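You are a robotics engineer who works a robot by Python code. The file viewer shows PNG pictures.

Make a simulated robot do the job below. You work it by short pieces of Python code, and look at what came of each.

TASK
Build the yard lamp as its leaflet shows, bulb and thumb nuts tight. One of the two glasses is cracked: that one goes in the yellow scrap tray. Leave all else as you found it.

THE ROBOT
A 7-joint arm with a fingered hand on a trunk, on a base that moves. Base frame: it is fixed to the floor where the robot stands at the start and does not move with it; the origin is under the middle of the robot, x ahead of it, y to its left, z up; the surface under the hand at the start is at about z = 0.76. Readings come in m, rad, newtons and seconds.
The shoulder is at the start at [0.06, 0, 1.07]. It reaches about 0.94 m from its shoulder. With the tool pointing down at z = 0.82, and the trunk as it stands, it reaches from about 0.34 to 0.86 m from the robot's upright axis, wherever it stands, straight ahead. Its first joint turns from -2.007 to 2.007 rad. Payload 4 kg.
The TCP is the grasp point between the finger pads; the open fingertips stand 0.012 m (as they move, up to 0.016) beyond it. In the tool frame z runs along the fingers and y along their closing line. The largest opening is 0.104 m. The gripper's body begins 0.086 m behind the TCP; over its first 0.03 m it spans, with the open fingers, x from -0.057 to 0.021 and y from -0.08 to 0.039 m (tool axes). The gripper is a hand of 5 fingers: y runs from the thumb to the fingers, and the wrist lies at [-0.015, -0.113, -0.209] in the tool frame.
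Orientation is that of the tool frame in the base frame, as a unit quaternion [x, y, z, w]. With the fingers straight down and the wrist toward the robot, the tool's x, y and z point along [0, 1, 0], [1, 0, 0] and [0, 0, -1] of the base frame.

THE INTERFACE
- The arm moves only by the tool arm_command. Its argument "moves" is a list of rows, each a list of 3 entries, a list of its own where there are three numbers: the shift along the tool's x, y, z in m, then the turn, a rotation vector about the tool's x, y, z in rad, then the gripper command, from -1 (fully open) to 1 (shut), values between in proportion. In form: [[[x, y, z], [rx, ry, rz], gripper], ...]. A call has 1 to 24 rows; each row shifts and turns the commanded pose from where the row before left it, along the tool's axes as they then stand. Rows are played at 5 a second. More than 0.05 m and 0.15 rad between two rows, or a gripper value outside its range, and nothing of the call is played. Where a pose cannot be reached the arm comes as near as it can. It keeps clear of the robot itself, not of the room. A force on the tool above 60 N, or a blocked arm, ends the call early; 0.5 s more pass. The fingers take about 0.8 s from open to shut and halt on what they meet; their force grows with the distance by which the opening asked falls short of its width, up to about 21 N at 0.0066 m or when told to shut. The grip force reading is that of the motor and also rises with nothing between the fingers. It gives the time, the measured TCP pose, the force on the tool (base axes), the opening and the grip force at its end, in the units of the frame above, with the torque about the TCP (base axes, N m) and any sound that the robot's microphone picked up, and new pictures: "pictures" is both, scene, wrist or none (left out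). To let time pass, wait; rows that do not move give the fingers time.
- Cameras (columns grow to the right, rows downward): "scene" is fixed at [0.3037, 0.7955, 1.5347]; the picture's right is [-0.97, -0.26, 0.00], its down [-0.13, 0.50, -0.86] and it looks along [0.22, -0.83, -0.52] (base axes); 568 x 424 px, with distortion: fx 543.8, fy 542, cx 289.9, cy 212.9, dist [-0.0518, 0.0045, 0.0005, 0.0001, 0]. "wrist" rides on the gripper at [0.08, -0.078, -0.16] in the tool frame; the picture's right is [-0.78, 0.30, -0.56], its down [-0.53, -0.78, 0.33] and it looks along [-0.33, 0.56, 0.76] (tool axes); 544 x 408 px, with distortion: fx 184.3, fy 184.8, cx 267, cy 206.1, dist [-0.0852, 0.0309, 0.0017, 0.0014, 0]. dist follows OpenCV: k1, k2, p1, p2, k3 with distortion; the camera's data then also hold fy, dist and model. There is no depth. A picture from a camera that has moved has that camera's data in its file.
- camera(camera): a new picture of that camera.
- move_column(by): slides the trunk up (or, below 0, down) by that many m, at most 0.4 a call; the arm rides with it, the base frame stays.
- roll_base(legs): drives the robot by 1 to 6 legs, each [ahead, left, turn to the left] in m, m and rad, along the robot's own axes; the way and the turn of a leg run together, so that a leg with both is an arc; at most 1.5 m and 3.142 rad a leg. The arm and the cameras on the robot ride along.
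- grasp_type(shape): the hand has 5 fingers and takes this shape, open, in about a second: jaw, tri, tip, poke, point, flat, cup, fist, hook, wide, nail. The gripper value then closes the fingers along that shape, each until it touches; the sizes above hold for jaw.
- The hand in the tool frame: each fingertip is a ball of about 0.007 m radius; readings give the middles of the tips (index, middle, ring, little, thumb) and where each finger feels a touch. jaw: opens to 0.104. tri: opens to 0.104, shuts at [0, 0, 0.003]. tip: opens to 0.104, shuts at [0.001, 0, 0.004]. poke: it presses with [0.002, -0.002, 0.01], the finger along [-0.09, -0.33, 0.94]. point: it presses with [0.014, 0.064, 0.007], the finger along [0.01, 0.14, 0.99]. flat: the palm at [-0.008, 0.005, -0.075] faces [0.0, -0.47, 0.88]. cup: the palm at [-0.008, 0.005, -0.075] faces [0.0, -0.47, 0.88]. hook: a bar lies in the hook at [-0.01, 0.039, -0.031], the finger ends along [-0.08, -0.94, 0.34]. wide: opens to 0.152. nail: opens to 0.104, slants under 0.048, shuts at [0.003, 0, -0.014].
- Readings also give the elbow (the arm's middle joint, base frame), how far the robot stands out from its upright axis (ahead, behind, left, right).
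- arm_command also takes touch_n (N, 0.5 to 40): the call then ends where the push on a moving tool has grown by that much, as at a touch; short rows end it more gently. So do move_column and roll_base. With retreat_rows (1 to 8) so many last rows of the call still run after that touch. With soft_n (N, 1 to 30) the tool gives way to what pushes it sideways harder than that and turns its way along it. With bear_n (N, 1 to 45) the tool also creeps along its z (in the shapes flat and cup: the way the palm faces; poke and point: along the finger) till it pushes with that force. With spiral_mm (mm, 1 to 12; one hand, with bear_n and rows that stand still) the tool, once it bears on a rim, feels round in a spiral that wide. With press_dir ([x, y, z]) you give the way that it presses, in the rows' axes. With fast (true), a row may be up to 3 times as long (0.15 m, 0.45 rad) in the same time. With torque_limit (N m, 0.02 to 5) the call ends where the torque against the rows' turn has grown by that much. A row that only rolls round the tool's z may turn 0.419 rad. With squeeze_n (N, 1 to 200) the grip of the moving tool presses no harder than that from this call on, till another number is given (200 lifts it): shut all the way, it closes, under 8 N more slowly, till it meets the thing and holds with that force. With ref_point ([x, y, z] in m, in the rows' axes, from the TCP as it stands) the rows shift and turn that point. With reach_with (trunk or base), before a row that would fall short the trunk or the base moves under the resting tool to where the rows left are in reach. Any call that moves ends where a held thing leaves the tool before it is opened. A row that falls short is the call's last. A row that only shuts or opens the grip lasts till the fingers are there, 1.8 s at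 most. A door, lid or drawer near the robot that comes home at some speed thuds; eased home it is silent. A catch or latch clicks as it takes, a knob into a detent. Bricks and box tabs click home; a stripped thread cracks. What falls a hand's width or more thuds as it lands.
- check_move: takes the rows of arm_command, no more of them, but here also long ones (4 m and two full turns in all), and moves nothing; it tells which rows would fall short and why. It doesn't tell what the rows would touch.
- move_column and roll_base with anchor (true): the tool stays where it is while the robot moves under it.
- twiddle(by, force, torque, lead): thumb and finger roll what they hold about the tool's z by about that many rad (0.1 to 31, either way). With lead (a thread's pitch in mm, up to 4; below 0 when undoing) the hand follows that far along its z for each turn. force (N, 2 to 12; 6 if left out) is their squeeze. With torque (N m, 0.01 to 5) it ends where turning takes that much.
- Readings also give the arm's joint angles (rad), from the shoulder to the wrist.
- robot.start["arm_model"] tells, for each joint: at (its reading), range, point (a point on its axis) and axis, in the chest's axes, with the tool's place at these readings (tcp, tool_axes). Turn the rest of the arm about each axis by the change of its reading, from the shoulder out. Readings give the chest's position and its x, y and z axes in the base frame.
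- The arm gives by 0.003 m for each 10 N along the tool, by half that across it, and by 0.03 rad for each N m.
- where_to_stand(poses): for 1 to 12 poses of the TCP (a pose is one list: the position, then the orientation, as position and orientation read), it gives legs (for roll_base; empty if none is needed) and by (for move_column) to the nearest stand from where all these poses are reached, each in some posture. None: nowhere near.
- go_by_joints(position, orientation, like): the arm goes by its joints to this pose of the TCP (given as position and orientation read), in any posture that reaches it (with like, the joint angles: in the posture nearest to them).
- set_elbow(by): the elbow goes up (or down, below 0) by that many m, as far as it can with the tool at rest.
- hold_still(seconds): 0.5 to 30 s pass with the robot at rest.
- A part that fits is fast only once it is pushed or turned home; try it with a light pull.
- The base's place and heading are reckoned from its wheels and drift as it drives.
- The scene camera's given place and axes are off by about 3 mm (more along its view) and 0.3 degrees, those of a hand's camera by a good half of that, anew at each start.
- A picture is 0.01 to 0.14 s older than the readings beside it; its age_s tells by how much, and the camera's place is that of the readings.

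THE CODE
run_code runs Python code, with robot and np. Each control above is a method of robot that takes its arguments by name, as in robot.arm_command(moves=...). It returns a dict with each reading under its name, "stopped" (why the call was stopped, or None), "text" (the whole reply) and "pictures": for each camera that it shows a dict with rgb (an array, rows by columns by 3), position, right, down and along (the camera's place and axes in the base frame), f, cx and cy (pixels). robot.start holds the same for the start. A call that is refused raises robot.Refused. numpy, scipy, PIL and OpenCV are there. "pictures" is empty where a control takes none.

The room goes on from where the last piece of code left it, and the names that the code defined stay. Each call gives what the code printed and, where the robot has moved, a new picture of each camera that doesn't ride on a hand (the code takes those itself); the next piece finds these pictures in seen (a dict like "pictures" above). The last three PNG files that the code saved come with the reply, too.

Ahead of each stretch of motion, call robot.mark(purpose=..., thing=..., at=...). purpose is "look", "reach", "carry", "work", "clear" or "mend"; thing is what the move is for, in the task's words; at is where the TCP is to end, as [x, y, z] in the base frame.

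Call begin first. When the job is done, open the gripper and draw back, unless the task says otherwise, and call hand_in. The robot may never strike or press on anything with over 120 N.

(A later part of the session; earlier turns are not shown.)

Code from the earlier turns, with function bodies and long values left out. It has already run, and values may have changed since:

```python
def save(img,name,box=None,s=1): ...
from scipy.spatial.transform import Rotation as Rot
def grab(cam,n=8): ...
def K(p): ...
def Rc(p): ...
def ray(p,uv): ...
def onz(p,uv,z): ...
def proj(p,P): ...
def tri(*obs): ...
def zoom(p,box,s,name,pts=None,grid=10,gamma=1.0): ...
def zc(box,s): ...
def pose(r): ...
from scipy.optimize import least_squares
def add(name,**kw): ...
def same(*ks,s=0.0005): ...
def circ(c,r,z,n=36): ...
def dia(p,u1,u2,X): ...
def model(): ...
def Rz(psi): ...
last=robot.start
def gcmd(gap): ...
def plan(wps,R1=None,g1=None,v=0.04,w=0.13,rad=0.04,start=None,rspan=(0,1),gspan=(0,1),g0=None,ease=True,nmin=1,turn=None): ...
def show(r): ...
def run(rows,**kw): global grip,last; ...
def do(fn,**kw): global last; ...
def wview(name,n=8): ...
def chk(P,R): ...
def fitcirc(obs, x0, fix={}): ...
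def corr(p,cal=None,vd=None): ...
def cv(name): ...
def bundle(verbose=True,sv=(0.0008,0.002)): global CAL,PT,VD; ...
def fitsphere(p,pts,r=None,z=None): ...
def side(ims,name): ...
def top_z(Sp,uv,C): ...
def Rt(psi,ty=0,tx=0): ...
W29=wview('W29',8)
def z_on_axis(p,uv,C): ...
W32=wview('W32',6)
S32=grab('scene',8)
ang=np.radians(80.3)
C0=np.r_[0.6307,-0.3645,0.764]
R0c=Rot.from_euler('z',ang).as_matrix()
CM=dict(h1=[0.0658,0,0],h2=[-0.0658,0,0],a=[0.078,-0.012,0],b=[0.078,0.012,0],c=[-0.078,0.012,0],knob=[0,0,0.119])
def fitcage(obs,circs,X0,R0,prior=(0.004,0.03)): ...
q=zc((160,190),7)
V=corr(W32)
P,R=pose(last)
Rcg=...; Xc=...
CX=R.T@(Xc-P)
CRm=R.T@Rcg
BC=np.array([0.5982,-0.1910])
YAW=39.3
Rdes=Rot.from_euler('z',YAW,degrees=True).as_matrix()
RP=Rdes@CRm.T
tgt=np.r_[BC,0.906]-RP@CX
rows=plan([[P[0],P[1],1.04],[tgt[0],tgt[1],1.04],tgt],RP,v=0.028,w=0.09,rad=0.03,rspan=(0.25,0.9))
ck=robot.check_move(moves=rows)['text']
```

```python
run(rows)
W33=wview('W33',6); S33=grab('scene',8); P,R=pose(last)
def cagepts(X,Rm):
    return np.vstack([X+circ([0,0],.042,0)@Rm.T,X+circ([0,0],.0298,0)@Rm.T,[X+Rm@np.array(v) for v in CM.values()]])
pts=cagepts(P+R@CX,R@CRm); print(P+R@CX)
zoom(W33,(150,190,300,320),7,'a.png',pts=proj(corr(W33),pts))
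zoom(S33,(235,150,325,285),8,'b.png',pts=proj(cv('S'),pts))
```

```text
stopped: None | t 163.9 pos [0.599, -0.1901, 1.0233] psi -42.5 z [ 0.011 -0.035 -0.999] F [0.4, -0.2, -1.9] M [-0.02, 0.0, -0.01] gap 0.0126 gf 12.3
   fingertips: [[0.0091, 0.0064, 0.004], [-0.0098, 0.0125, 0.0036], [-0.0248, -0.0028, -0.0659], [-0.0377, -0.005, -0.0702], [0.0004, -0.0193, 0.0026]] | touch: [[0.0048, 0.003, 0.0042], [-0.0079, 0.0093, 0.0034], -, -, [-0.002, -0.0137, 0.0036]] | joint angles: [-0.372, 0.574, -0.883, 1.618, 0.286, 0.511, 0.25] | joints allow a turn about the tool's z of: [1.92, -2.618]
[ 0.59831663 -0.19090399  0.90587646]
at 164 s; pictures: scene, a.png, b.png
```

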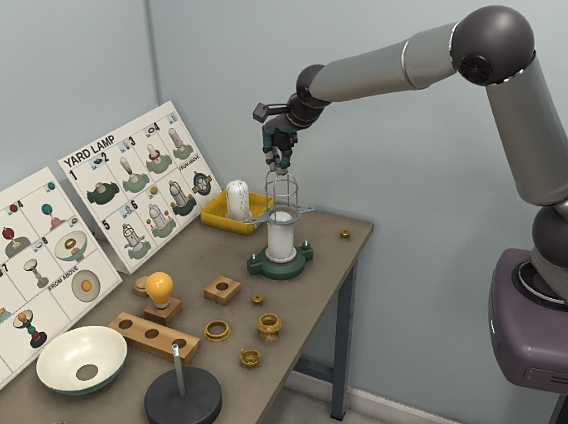

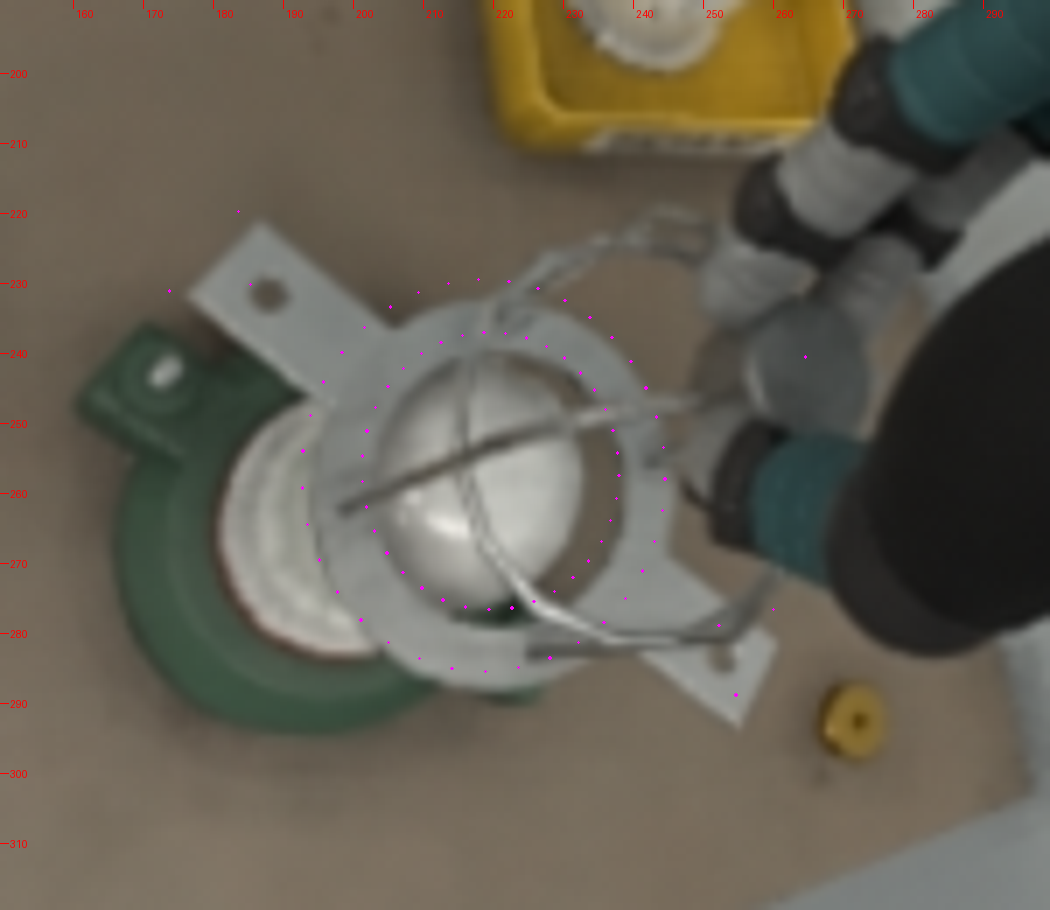

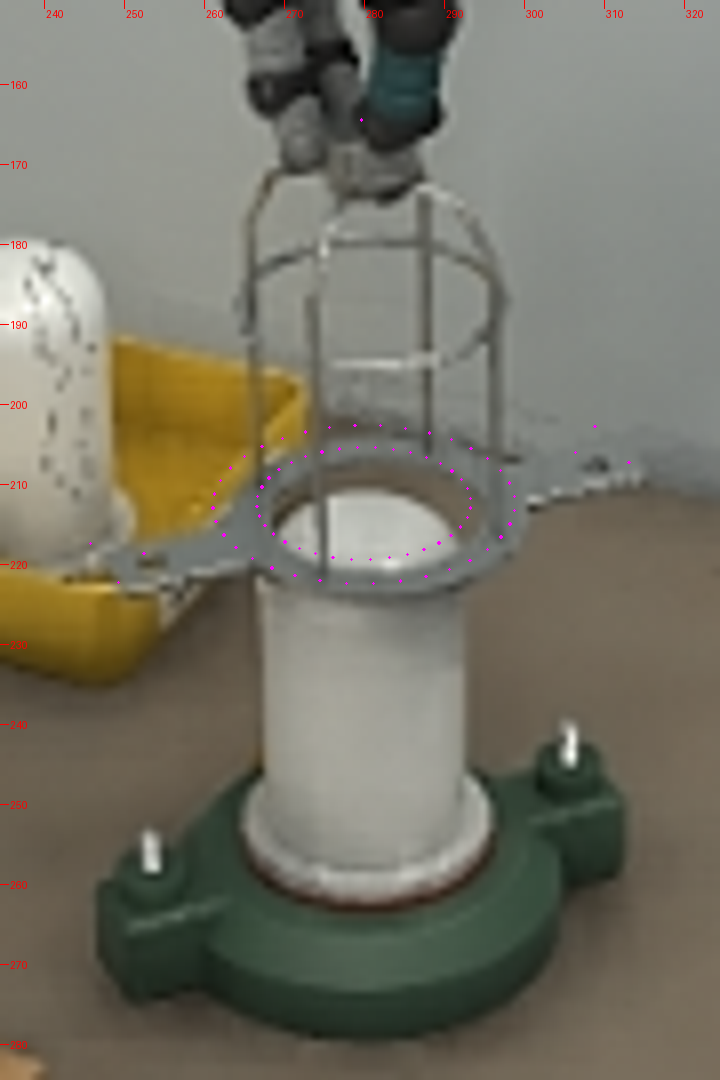

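```python
q=zc((150,190),7); qs=zc((235,150),8); V=corr(W33); S=cv('S'); P,R=pose(last)
obsW=[(V,'h1',q(269,295)),(V,'h2',q(722,656)),(V,'a',q(262,220)),(V,'b',q(187,296)),(V,'c',q(740,730)),(V,'d',q(780,645)),(V,'knob',q(808,368))]
cW=[(V,0.042,[q(316,490),q(335,590),q(410,668),q(495,689),q(430,310),q(490,299),q(610,340),q(672,500)]),(V,0.0298,[q(377,480),q(400,395),q(480,349),q(570,375),q(622,490),q(600,575),q(500,625),q(410,580)])]
Xw,Rw=fitcage(obsW,cW,P+R@CX,R@CRm)
Xc,Rcg=fitcage(obsW+[(S,'h1',qs(151,561)),(S,'h2',qs(595,464))],cW,P+R@CX,R@CRm)
print('scene holes',onz(S,qs(151,561),Xc[2]),onz(S,qs(595,464),Xc[2]))
print('studs scene',onz(S,qs(152,869),0.7995),onz(S,qs(571,763),0.7995))
print('stud1 wrist',onz(V,q(158,378),0.7995),onz(V,q(172,365),0.811))
fl=fitcirc([(V,[q(220,530),q(235,465),q(275,415),q(237,590),q(290,640),q(350,656)])],[.596,-.195,.797,.0367],{2:.796,3:.0367})
bt=fitcirc([(V,[q(115,550),q(130,480),q(135,630),q(200,703),q(310,735),q(400,715)])],[.596,-.195,.797,.0572],{2:.765,3:.0572})
```

```text
X [ 0.594  -0.192   0.9053] yaw 36.5 up [0.017 0.011 1.   ] res [ 0.1 -0.9  0.5  0.  -0.3  0.2  0.9 -0.2 -0.8 -1.1 -0.2 -1.   0.1 -0.
 -1.5 -0.1 -0.1 -0.3 -0.1 -0.3  1.3 -0.8 -1.8  1.   0.9 -0.3 -2.  -0.2
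 -0.8 -1.6 -1.1 -0.3 -0.1 -0.2  0.7 -1.8]
X [ 0.5941 -0.1922  0.9045] yaw 36.5 up [0.017 0.009 1.   ] res [ 0.3 -0.8 -0.  -0.2 -0.2  0.4  1.2 -0.1 -1.3 -1.4 -0.8 -1.2 -0.2 -0.1
  1.9 -2.1  0.5 -1.9 -1.4 -0.   0.1 -0.   0.  -0.2  1.6 -0.4 -1.8  1.
  1.  -0.1 -1.7  0.1 -0.7 -1.6 -1.1 -0.3 -0.3 -0.1  0.7 -1.8]
scene holes [ 0.64646298 -0.14812796  0.90448212] [ 0.54166512 -0.2303      0.90448212]
studs scene [ 0.65008995 -0.14824831  0.7995    ] [ 0.54724652 -0.23136376  0.7995    ]
stud1 wrist [ 0.64987861 -0.14950507  0.7995    ] [ 0.65072134 -0.15123646  0.811     ]
[ 0.5988 -0.193   0.796   0.0367] rms px 0.16
[ 0.5979 -0.1922  0.765   0.0572] rms px 0.43
at 164 s; pictures: none, as the robot has not moved
```

```python
P,R=pose(last); CX=R.T@(Xc-P); CRm=R.T@Rcg
Rn=Rot.from_euler('z',2.2,degrees=True).as_matrix()@R
t1=np.r_[0.5986,-0.1925,0.898]-Rn@CX; t2=t1+[0,0,-0.014]
run(plan([t1],Rn,v=0.005,ease=False)+plan([t2],Rn,v=0.004,ease=False,start=(t1,Rn)),touch_n=2.5)
W34=wview('W34',6); S34=grab('scene',8); P,R=pose(last)
pts=cagepts(P+R@CX,R@CRm); print(P+R@CX)
zoom(W34,(150,190,300,320),7,'a.png',pts=proj(corr(W34),pts))
zoom(S34,(235,165,325,285),9,'b.png')
```

```text
stopped: None | t 165.7 pos [0.6039, -0.1907, 1.001] psi -40.3 z [ 0.009 -0.033 -0.999] F [0.1, -0.4, -1.8] M [-0.03, 0.02, -0.01] gap 0.0127 gf 11.5
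   fingertips: [[0.0095, 0.0052, 0.0036], [-0.0088, 0.0132, 0.0039], [-0.0248, -0.0028, -0.0659], [-0.0377, -0.005, -0.0702], [-0.0012, -0.0188, 0.0026]] | touch: [[0.0051, 0.0026, 0.0046], [-0.0083, 0.0093, 0.0033], -, -, [-0.0018, -0.0142, 0.0028]] | joint angles: [-0.316, 0.597, -0.815, 1.627, 0.314, 0.456, 0.195] | joints allow a turn about the tool's z of: [1.92, -2.618]
[ 0.59868878 -0.19292606  0.88219702]
at 166 s; pictures: scene, a.png, b.png
```

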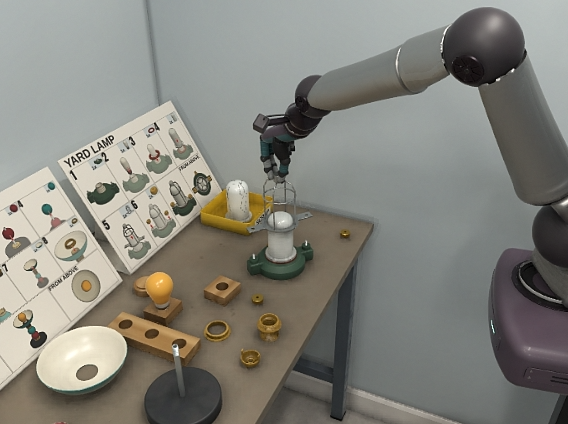

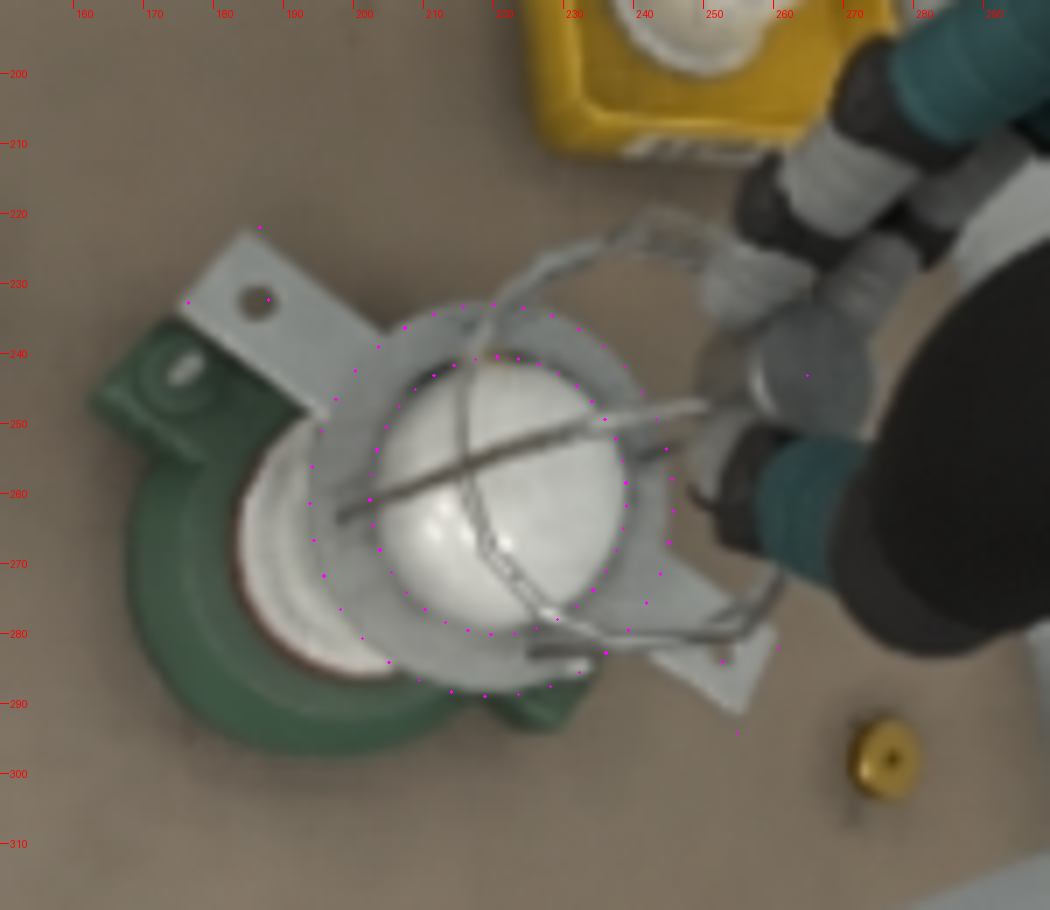

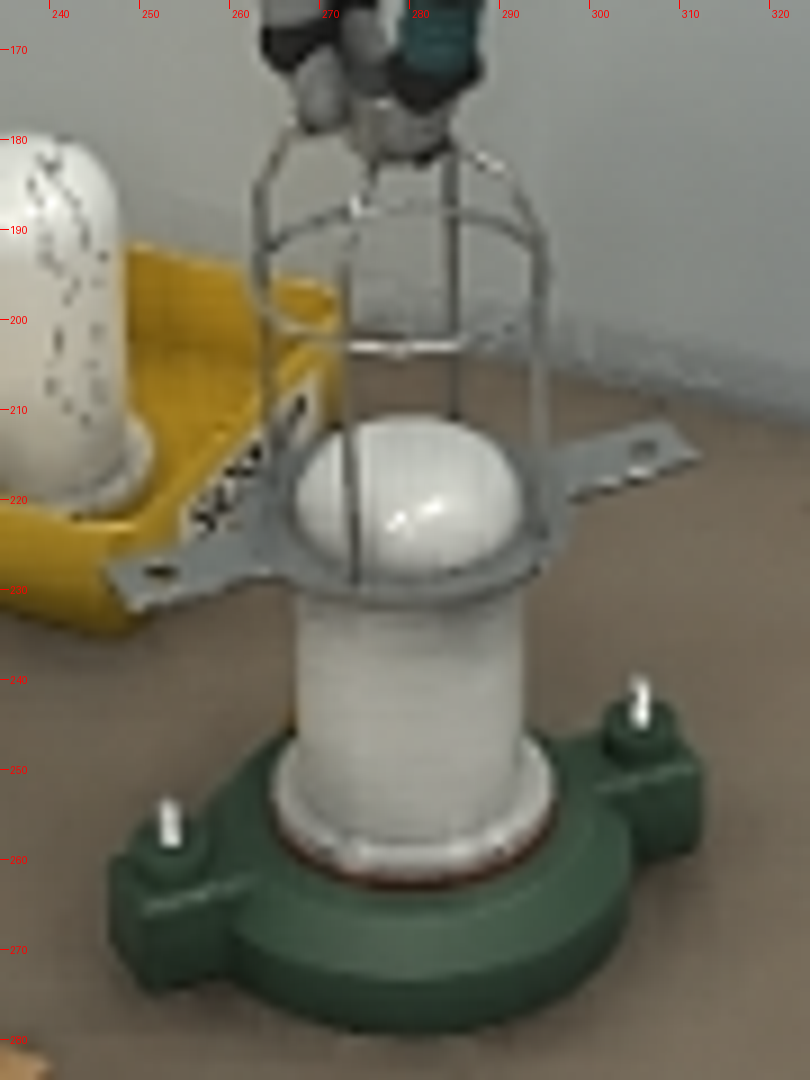

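```python
q=zc((150,190),7); qs=zc((235,165),9); V=corr(W34); P,R=pose(last)
obsW=[(V,'h1',q(258,303)),(V,'h2',q(720,650)),(V,'a',q(246,229)),(V,'b',q(175,305)),(V,'c',q(739,718)),(V,'d',q(779,632)),(V,'knob',q(812,373))]
cW=[(V,0.042,[q(330,590),q(400,670),q(490,692),q(430,310),q(490,300),q(610,345),q(668,500)])]
Xc,Rcg=fitcage(obsW+[(S,'h1',qs(162,571)),(S,'h2',qs(644,447))],cW,P+R@CX,R@CRm)
kn=Xc+Rcg@np.array(CM['knob']); print('knob',kn)
print('scene holes',onz(S,qs(162,571),Xc[2]),onz(S,qs(644,447),Xc[2]))
CX=R.T@(Xc-P); CRm=R.T@Rcg
```

```text
X [ 0.5999 -0.1922  0.8826] yaw 40.8 up [ 0.012 -0.002  1.   ] res [-0.2 -0.4  0.6 -0.5  0.3  0.   0.7  1.1 -0.3  0.3 -1.   0.4 -0.3 -0.
  0.3 -0.7 -1.6 -0.5 -0.3  0.6 -0.  -0.2 -0.1  1.6 -0.2  0.3  0.2  0.1
  0.4 -0.3  1.2]
knob [ 0.60128839 -0.19245732  1.00155445]
scene holes [ 0.6491579  -0.14769498  0.88256298] [ 0.54910001 -0.23525851  0.88256298]
at 166 s; pictures: none, as the robot has not moved
```

```python
Rn=Rot.from_euler('z',-1.6,degrees=True).as_matrix()@R
KX=R.T@(kn-P)
t1=np.r_[0.5992,-0.1924,kn[2]-0.016]-Rn@KX; t2=t1.copy(); t2[2]=P[2]-(Xc[2]-0.8185)
run(plan([t1],Rn,v=0.004,ease=False)+plan([t2],Rn,v=0.005,ease=False,start=(t1,Rn)),touch_n=2.5)
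W35=wview('W35',8); S35=grab('scene',8); P,R=pose(last)
pts=cagepts(P+R@CX,R@CRm); print(P+R@CX)
zoom(W35,(160,205,280,305),9,'a.png')
zoom(S35,(235,185,325,285),11,'b.png')
```

```text
stopped: None | t 169.4 pos [0.6023, -0.191, 0.9381] psi -41.9 z [ 0.009 -0.035 -0.999] F [-0.3, 0.8, -1.3] M [0.04, 0.0, -0.03] gap 0.0117 gf 11.9
   fingertips: [[0.0083, 0.0063, 0.0041], [-0.0081, 0.0137, 0.0033], [-0.0248, -0.0028, -0.0659], [-0.0377, -0.005, -0.0702], [0.0011, -0.018, 0.0037]] | touch: [[0.0048, 0.0038, 0.0041], [-0.0066, 0.0089, 0.0035], -, -, [-0.0011, -0.0134, 0.0025]] | joint angles: [-0.284, 0.698, -0.757, 1.688, 0.393, 0.314, 0.192] | joints allow a turn about the tool's z of: [2.269, -2.967]
[ 0.59840889 -0.19255434  0.8196604 ]
at 169 s; pictures: scene, a.png, b.png
```

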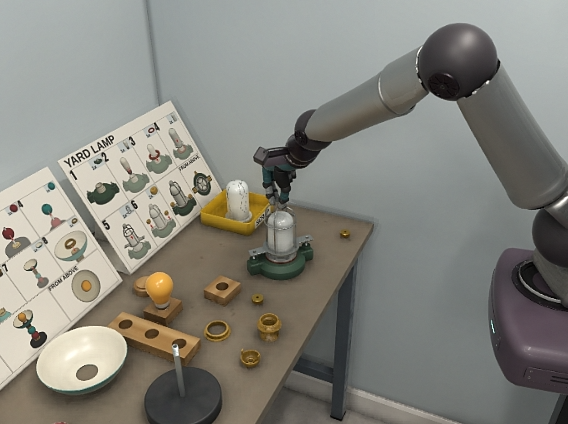

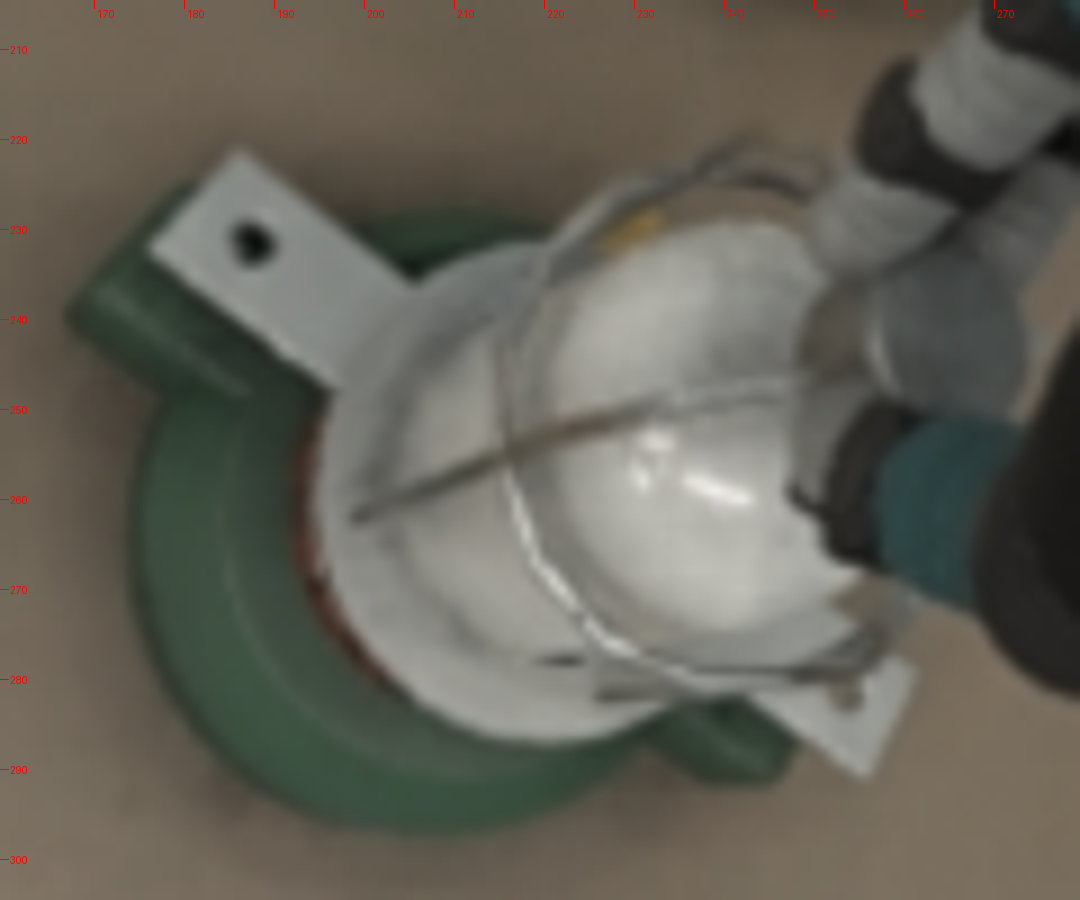

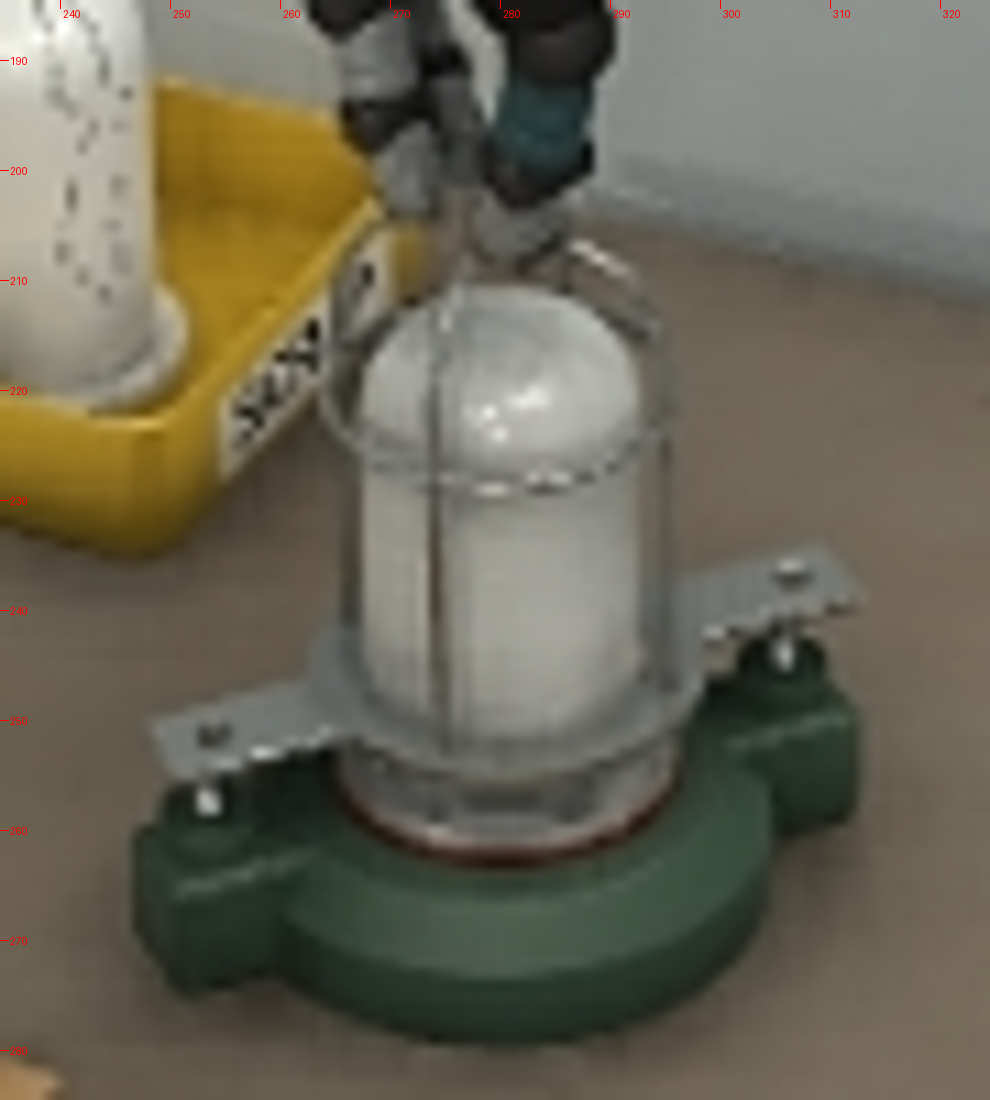

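```python
q=zc((160,205),9); qs=zc((235,185),11); V=corr(W35); P,R=pose(last)
obsW=[(V,'h1',q(254,244)),(V,'h2',q(846,694)),(V,'a',q(240,145)),(V,'b',q(146,247)),(V,'c',q(869,782)),(V,'d',q(917,672)),(V,'knob',q(947,332))]
cW=[(V,0.042,[q(318,490),q(345,610),q(430,710),q(550,742),q(450,262),q(520,241),q(640,722)])]
Xc,Rcg=fitcage(obsW,cW,P+R@CX,R@CRm,prior=(0.002,0.02))
H=[Xc+Rcg@np.array(CM[k]) for k in('h1','h2')]; print('holes wrist',np.round(H,4))
bt=fitcirc([(V,[q(130,540),q(148,420),q(152,660),q(240,770),q(420,831),q(560,803),q(620,755),q(440,208)])],[.596,-.195,.797,.0572],{2:.765,3:.0572})
bt2=fitcirc([(V,[q(228,570),q(250,660),q(320,742),q(440,779)])],[.596,-.195,.79,.0487],{2:.790,3:.0487})
print('scene holes',onz(S,qs(215,735),H[0][2]),onz(S,qs(793,574),H[1][2]))
print('scene studs',onz(S,qs(209,810),0.7995),onz(S,qs(785,664),0.7995))
print(tri((V,q(254,244)),(S,qs(215,735))),tri((V,q(846,694)),(S,qs(793,574))))
```

```text
X [ 0.5992 -0.1938  0.821 ] yaw 38.5 up [0.016 0.019 1.   ] res [-0.4 -0.9  0.1 -0.8 -0.   1.1  1.2  0.2 -0.6 -0.1  0.3  0.1  0.2 -0.
 -1.2 -0.8  0.2 -0.2  0.1  0.2 -0.   0.4 -0.6  0.7 -1.   0.3 -0.6]
holes wrist [[ 0.6504 -0.153   0.8194]
 [ 0.5479 -0.2345  0.8226]]
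[ 0.6002 -0.192   0.765   0.0572] rms px 1.11
[ 0.5996 -0.1927  0.79    0.0487] rms px 0.47
scene holes [ 0.64788639 -0.14775569  0.81939257] [ 0.54610842 -0.2322725   0.82256934]
scene studs [ 0.65007598 -0.14820652  0.7995    ] [ 0.54728376 -0.23140257  0.7995    ]
(array([ 0.6507, -0.1547,  0.8141]), [0.0003, 0.0003]) (array([ 0.547 , -0.2359,  0.82  ]), [0.0001, 0.0001])
at 169 s; pictures: none, as the robot has not moved
```

```python
CX=R.T@(Xc-P); CRm=R.T@Rcg
Rn=Rot.from_euler('z',0.5,degrees=True).as_matrix()@R
t1=P+[0.0011,0.0011,-0.002]; t2=t1+[0,0,-0.024]
run(plan([t1],Rn,v=0.002,ease=False)+plan([t2],Rn,v=0.002,ease=False,start=(t1,Rn)),touch_n=2.5)
W36=wview('W36',8); S36=grab('scene',8); P,R=pose(last)
print(P+R@CX)
zoom(W36,(160,205,280,305),9,'a.png')
zoom(S36,(235,185,325,285),11,'b.png')
```

```text
stopped: stopped in row 5: the force on the tool changed by as much as was asked; the commanded pose now lies on the row's line, as far along as the tool got | t 170.9 pos [0.6016, -0.1893, 0.9365] psi -41.6 z [ 0.007 -0.034 -0.999] F [-0.4, -0.2, -0.9] M [0.04, 0.02, 0.0] gap 0.0116 gf 11.7
   fingertips: [[0.0085, 0.0061, 0.0034], [-0.0083, 0.0135, 0.0033], [-0.0248, -0.0028, -0.0659], [-0.0377, -0.005, -0.0702], [0.0006, -0.0189, 0.003]] | touch: [[0.0048, 0.0025, 0.0046], [-0.0081, 0.0079, 0.0026], -, -, [-0.0013, -0.0141, 0.0028]] | joint angles: [-0.279, 0.698, -0.747, 1.688, 0.393, 0.309, 0.185] | joints allow a turn about the tool's z of: [2.269, -2.967] | stopped in row 5: the force on the tool changed by as much as was asked; the commanded pose now lies on the row's line, as far along as the tool got
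[ 0.59816798 -0.19198325  0.81938727]
at 171 s; pictures: scene, a.png, b.png
```

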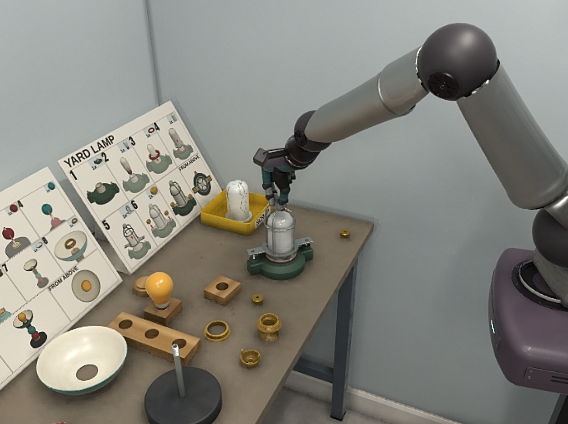

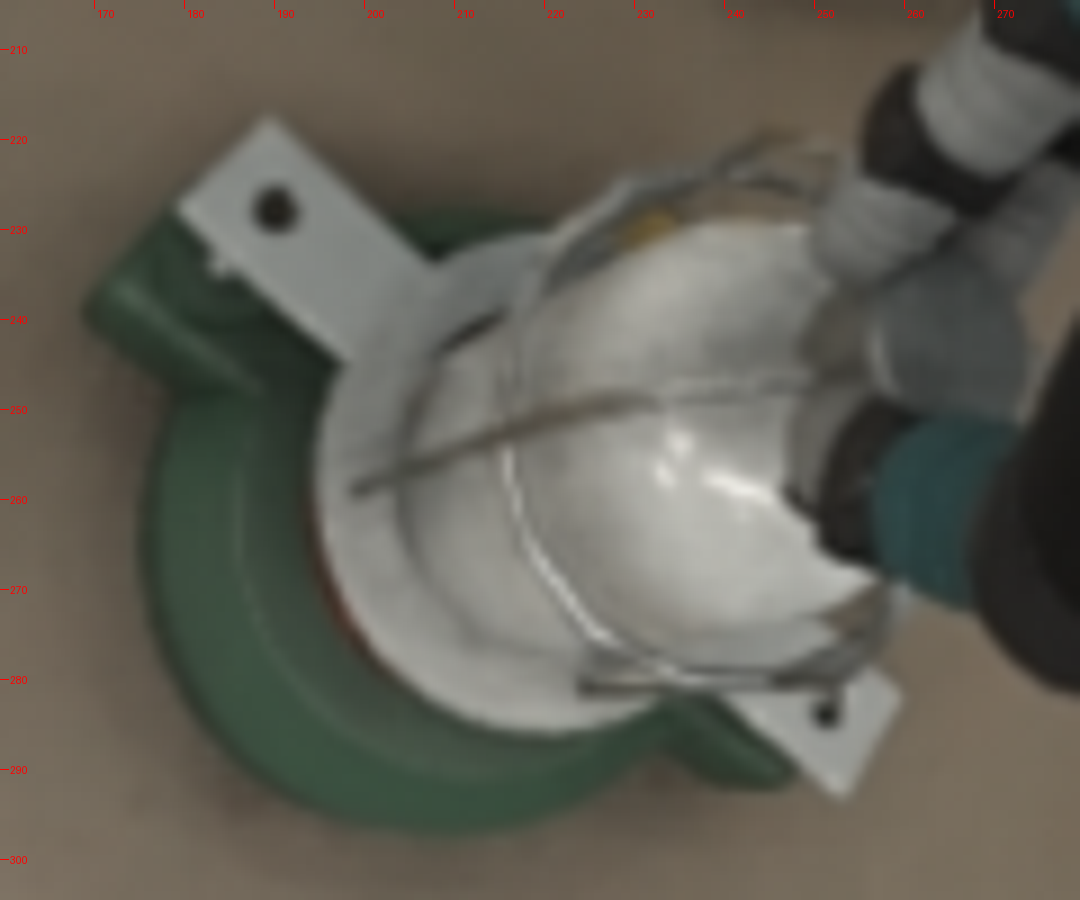

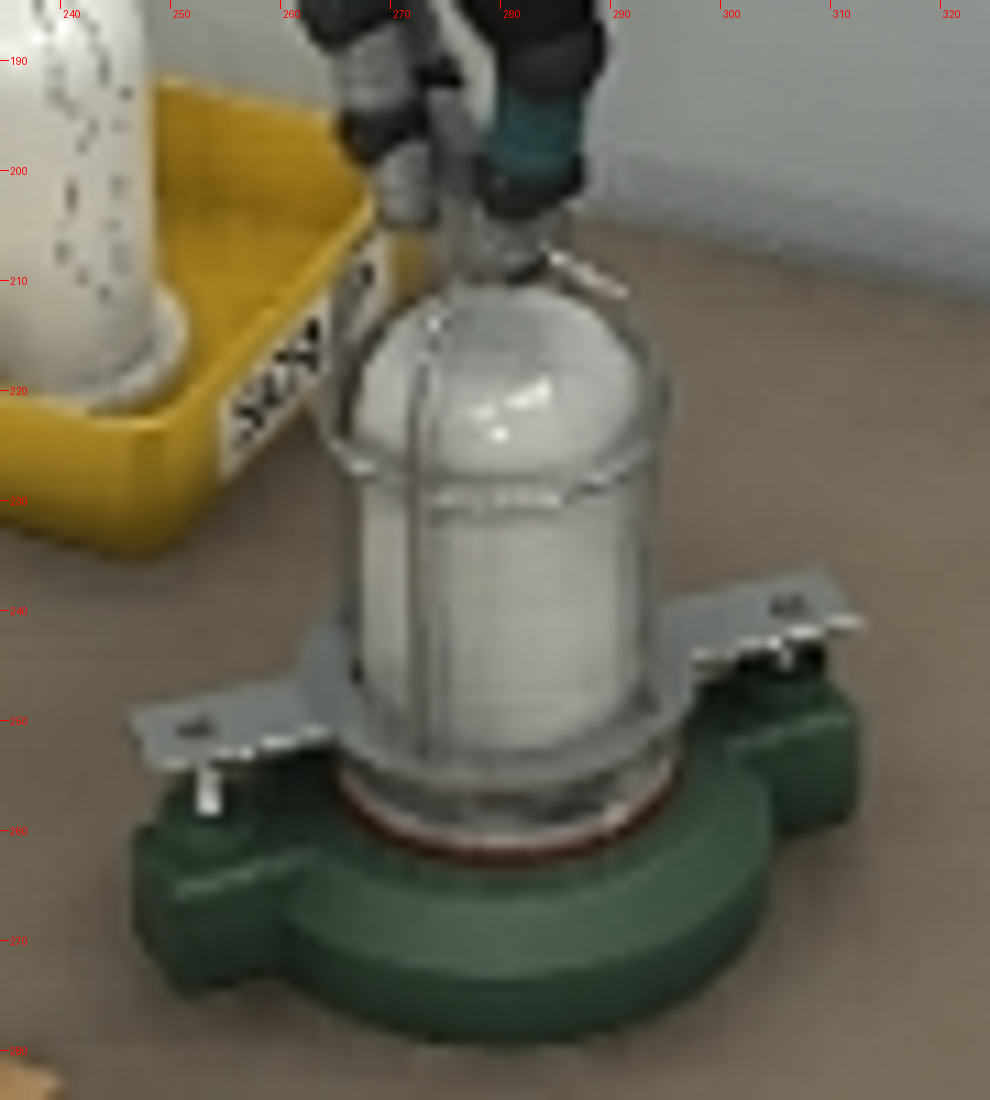

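```python
V=corr(W36); P,R=pose(last)
obsW=[(V,'h1',q(275,209)),(V,'h2',q(825,712)),(V,'a',q(269,113)),(V,'b',q(175,206)),(V,'c',q(843,802)),(V,'d',q(905,696)),(V,'knob',q(949,335))]
cW=[(V,0.042,[q(314,490),q(345,605),q(430,700),q(545,734),q(460,252),q(525,232),q(630,717)])]
Xc,Rcg=fitcage(obsW,cW,P+R@CX,Rot.from_euler('z',-5,degrees=True).as_matrix()@R@CRm,prior=(0.002,0.03))
H=[Xc+Rcg@np.array(CM[k]) for k in('h1','h2')]; print('holes wrist',np.round(H,4))
bt=fitcirc([(V,[q(138,540),q(155,425),q(160,660),q(248,772),q(430,833),q(570,805),q(630,755)])],[.596,-.195,.797,.0572],{2:.765})
bt2=fitcirc([(V,[q(238,560),q(260,655),q(330,738),q(450,777),q(247,460)])],[.596,-.195,.79,.0487],{2:.790,3:.0487})
print('stud1 base wrist',onz(V,q(226,258),0.7995))
print('scene holes',onz(S,qs(197,727),H[0][2]),onz(S,qs(788,606),H[1][2]))
print('scene studs',onz(S,qs(209,810),0.7995),onz(S,qs(785,664),0.7995))
print(tri((V,q(275,209)),(S,qs(197,727))),tri((V,q(825,712)),(S,qs(788,606))),tri((V,q(226,258)),(S,qs(209,808))))
# the lug block's outer top corners as a reference in both wrist views
for nm,Vv,u in (('35',corr(W35),(108,292)),('36',V,(124,292))): print(nm,onz(Vv,q(*u),0.789))
```

```text
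X [ 0.6011 -0.1914  0.8171] yaw 34.4 up [0.    0.019 1.   ] res [ 0.2 -0.3  1.5 -0.7  0.6  0.9 -0.3 -0.2  0.2  0.3 -0.5  0.4  0.1 -0.
 -0.3 -0.6 -0.1  0.  -0.6  0.1  0.   1.5  0.3 -1.2 -0.1 -0.6  0.3]
holes wrist [[ 0.6552 -0.1544  0.8163]
 [ 0.5471 -0.2284  0.8178]]
[ 0.6015 -0.1926  0.765   0.0599] rms px 0.25
[ 0.5986 -0.1918  0.79    0.0487] rms px 0.59
stud1 base wrist [ 0.65169538 -0.14950935  0.7995    ]
scene holes [ 0.65385634 -0.15354765  0.81632336] [ 0.54583122 -0.22697459  0.8178198 ]
scene studs [ 0.65007598 -0.14820652  0.7995    ] [ 0.54728376 -0.23140257  0.7995    ]
(array([ 0.6547, -0.1546,  0.8155]), [0.0005, 0.0005]) (array([ 0.5465, -0.2283,  0.8166]), [0.0004, 0.0004]) (array([ 0.6513, -0.1499,  0.7987]), [0.0006, 0.0006])
35 [ 0.65238914 -0.13619664  0.789     ]
36 [ 0.65116073 -0.13470624  0.789     ]
at 171 s; pictures: none, as the robot has not moved
```

```python
robot.mark(purpose='mend',thing='cage',at=[*BC,0.918])
CX=R.T@(Xc-P); CRm=R.T@Rcg
Rn=Rot.from_euler('z',4.6,degrees=True).as_matrix()@R
t1=Xc+[-0.001,0,0.0005]-Rn@CX
run(plan([t1],Rn,v=0.002,w=0.03,ease=False))
W37=wview('W37',8); S37=grab('scene',8); P,R=pose(last)
print(P+R@CX)
zoom(W37,(160,205,280,305),9,'a.png')
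zoom(S37,(235,185,325,285),11,'b.png')
```

```text
stopped: None | t 172.0 pos [0.6013, -0.1893, 0.9365] psi -36.9 z [ 0.014 -0.033 -0.999] F [0.6, -0.5, -1.8] M [-0.03, -0.02, 0.02] gap 0.0136 gf 12.3
   fingertips: [[0.0093, 0.0065, 0.0038], [-0.0083, 0.0135, 0.0033], [-0.0248, -0.0028, -0.0659], [-0.0377, -0.005, -0.0702], [0.0015, -0.0176, 0.0024]] | touch: [[0.0052, 0.0038, 0.0037], [-0.007, 0.0094, 0.0021], -, -, [-0.001, -0.0137, 0.0029]] | joint angles: [-0.195, 0.654, -0.646, 1.703, 0.387, 0.267, 0.079] | joints allow a turn about the tool's z of: [2.269, -2.967]
[ 0.60159156 -0.19133397  0.8170705 ]
at 172 s; pictures: scene, a.png, b.png
```

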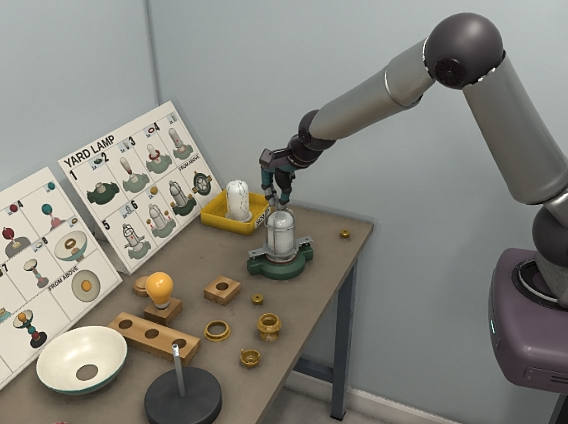

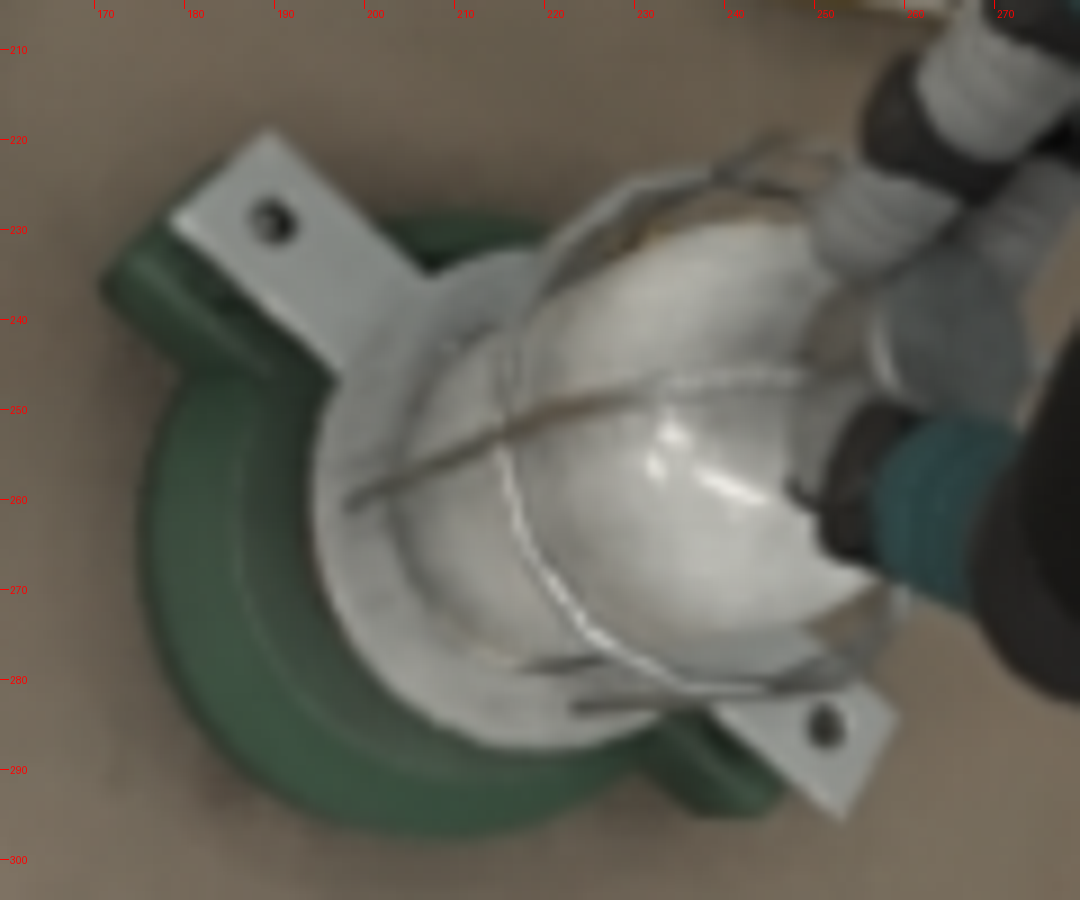

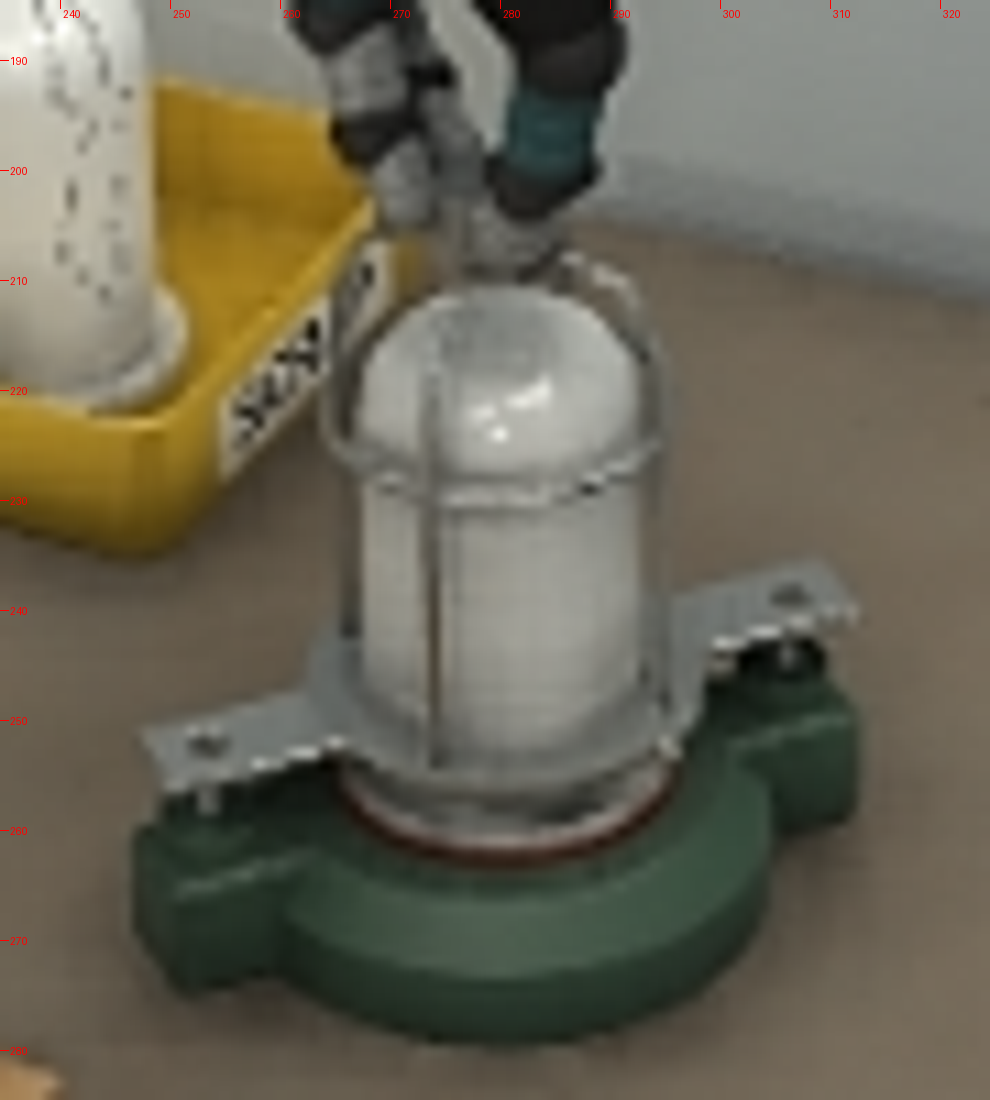

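```python
robot.mark(purpose='carry',thing='cage',at=[*BC,0.918])
P,R=pose(last)
run(plan([P+[0,0,-0.021]],R,v=0.0015,ease=False),touch_n=3.5)
W38=wview('W38',8); S38=grab('scene',8); P,R=pose(last)
print(P+R@CX)
zoom(W38,(160,205,280,305),9,'a.png')
zoom(S38,(235,185,325,285),11,'b.png')
```

```text
stopped: stopped in row 13: the force on the tool changed by as much as was asked; the commanded pose now lies on the row's line, as far along as the tool got | t 175.1 pos [0.6004, -0.1892, 0.922] psi -37.0 z [ 0.012 -0.034 -0.999] F [-0.9, 0.6, -0.3] M [0.01, -0.03, -0.04] gap 0.0135 gf 11.9
   fingertips: [[0.0092, 0.006, 0.0039], [-0.0083, 0.0135, 0.0033], [-0.0248, -0.0028, -0.0659], [-0.0377, -0.005, -0.0702], [0.0002, -0.0176, 0.0025]] | touch: [[0.0037, 0.0045, 0.0039], [-0.008, 0.0094, 0.0029], -, -, [-0.0021, -0.0128, 0.0032]] | joint angles: [-0.175, 0.675, -0.618, 1.71, 0.396, 0.234, 0.072] | joints allow a turn about the tool's z of: [2.269, -2.967] | stopped in row 13: the force on the tool changed by as much as was asked; the commanded pose now lies on the row's line, as far along as the tool got
[ 0.60047685 -0.1913372   0.80257198]
at 175 s; pictures: scene, a.png, b.png
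```

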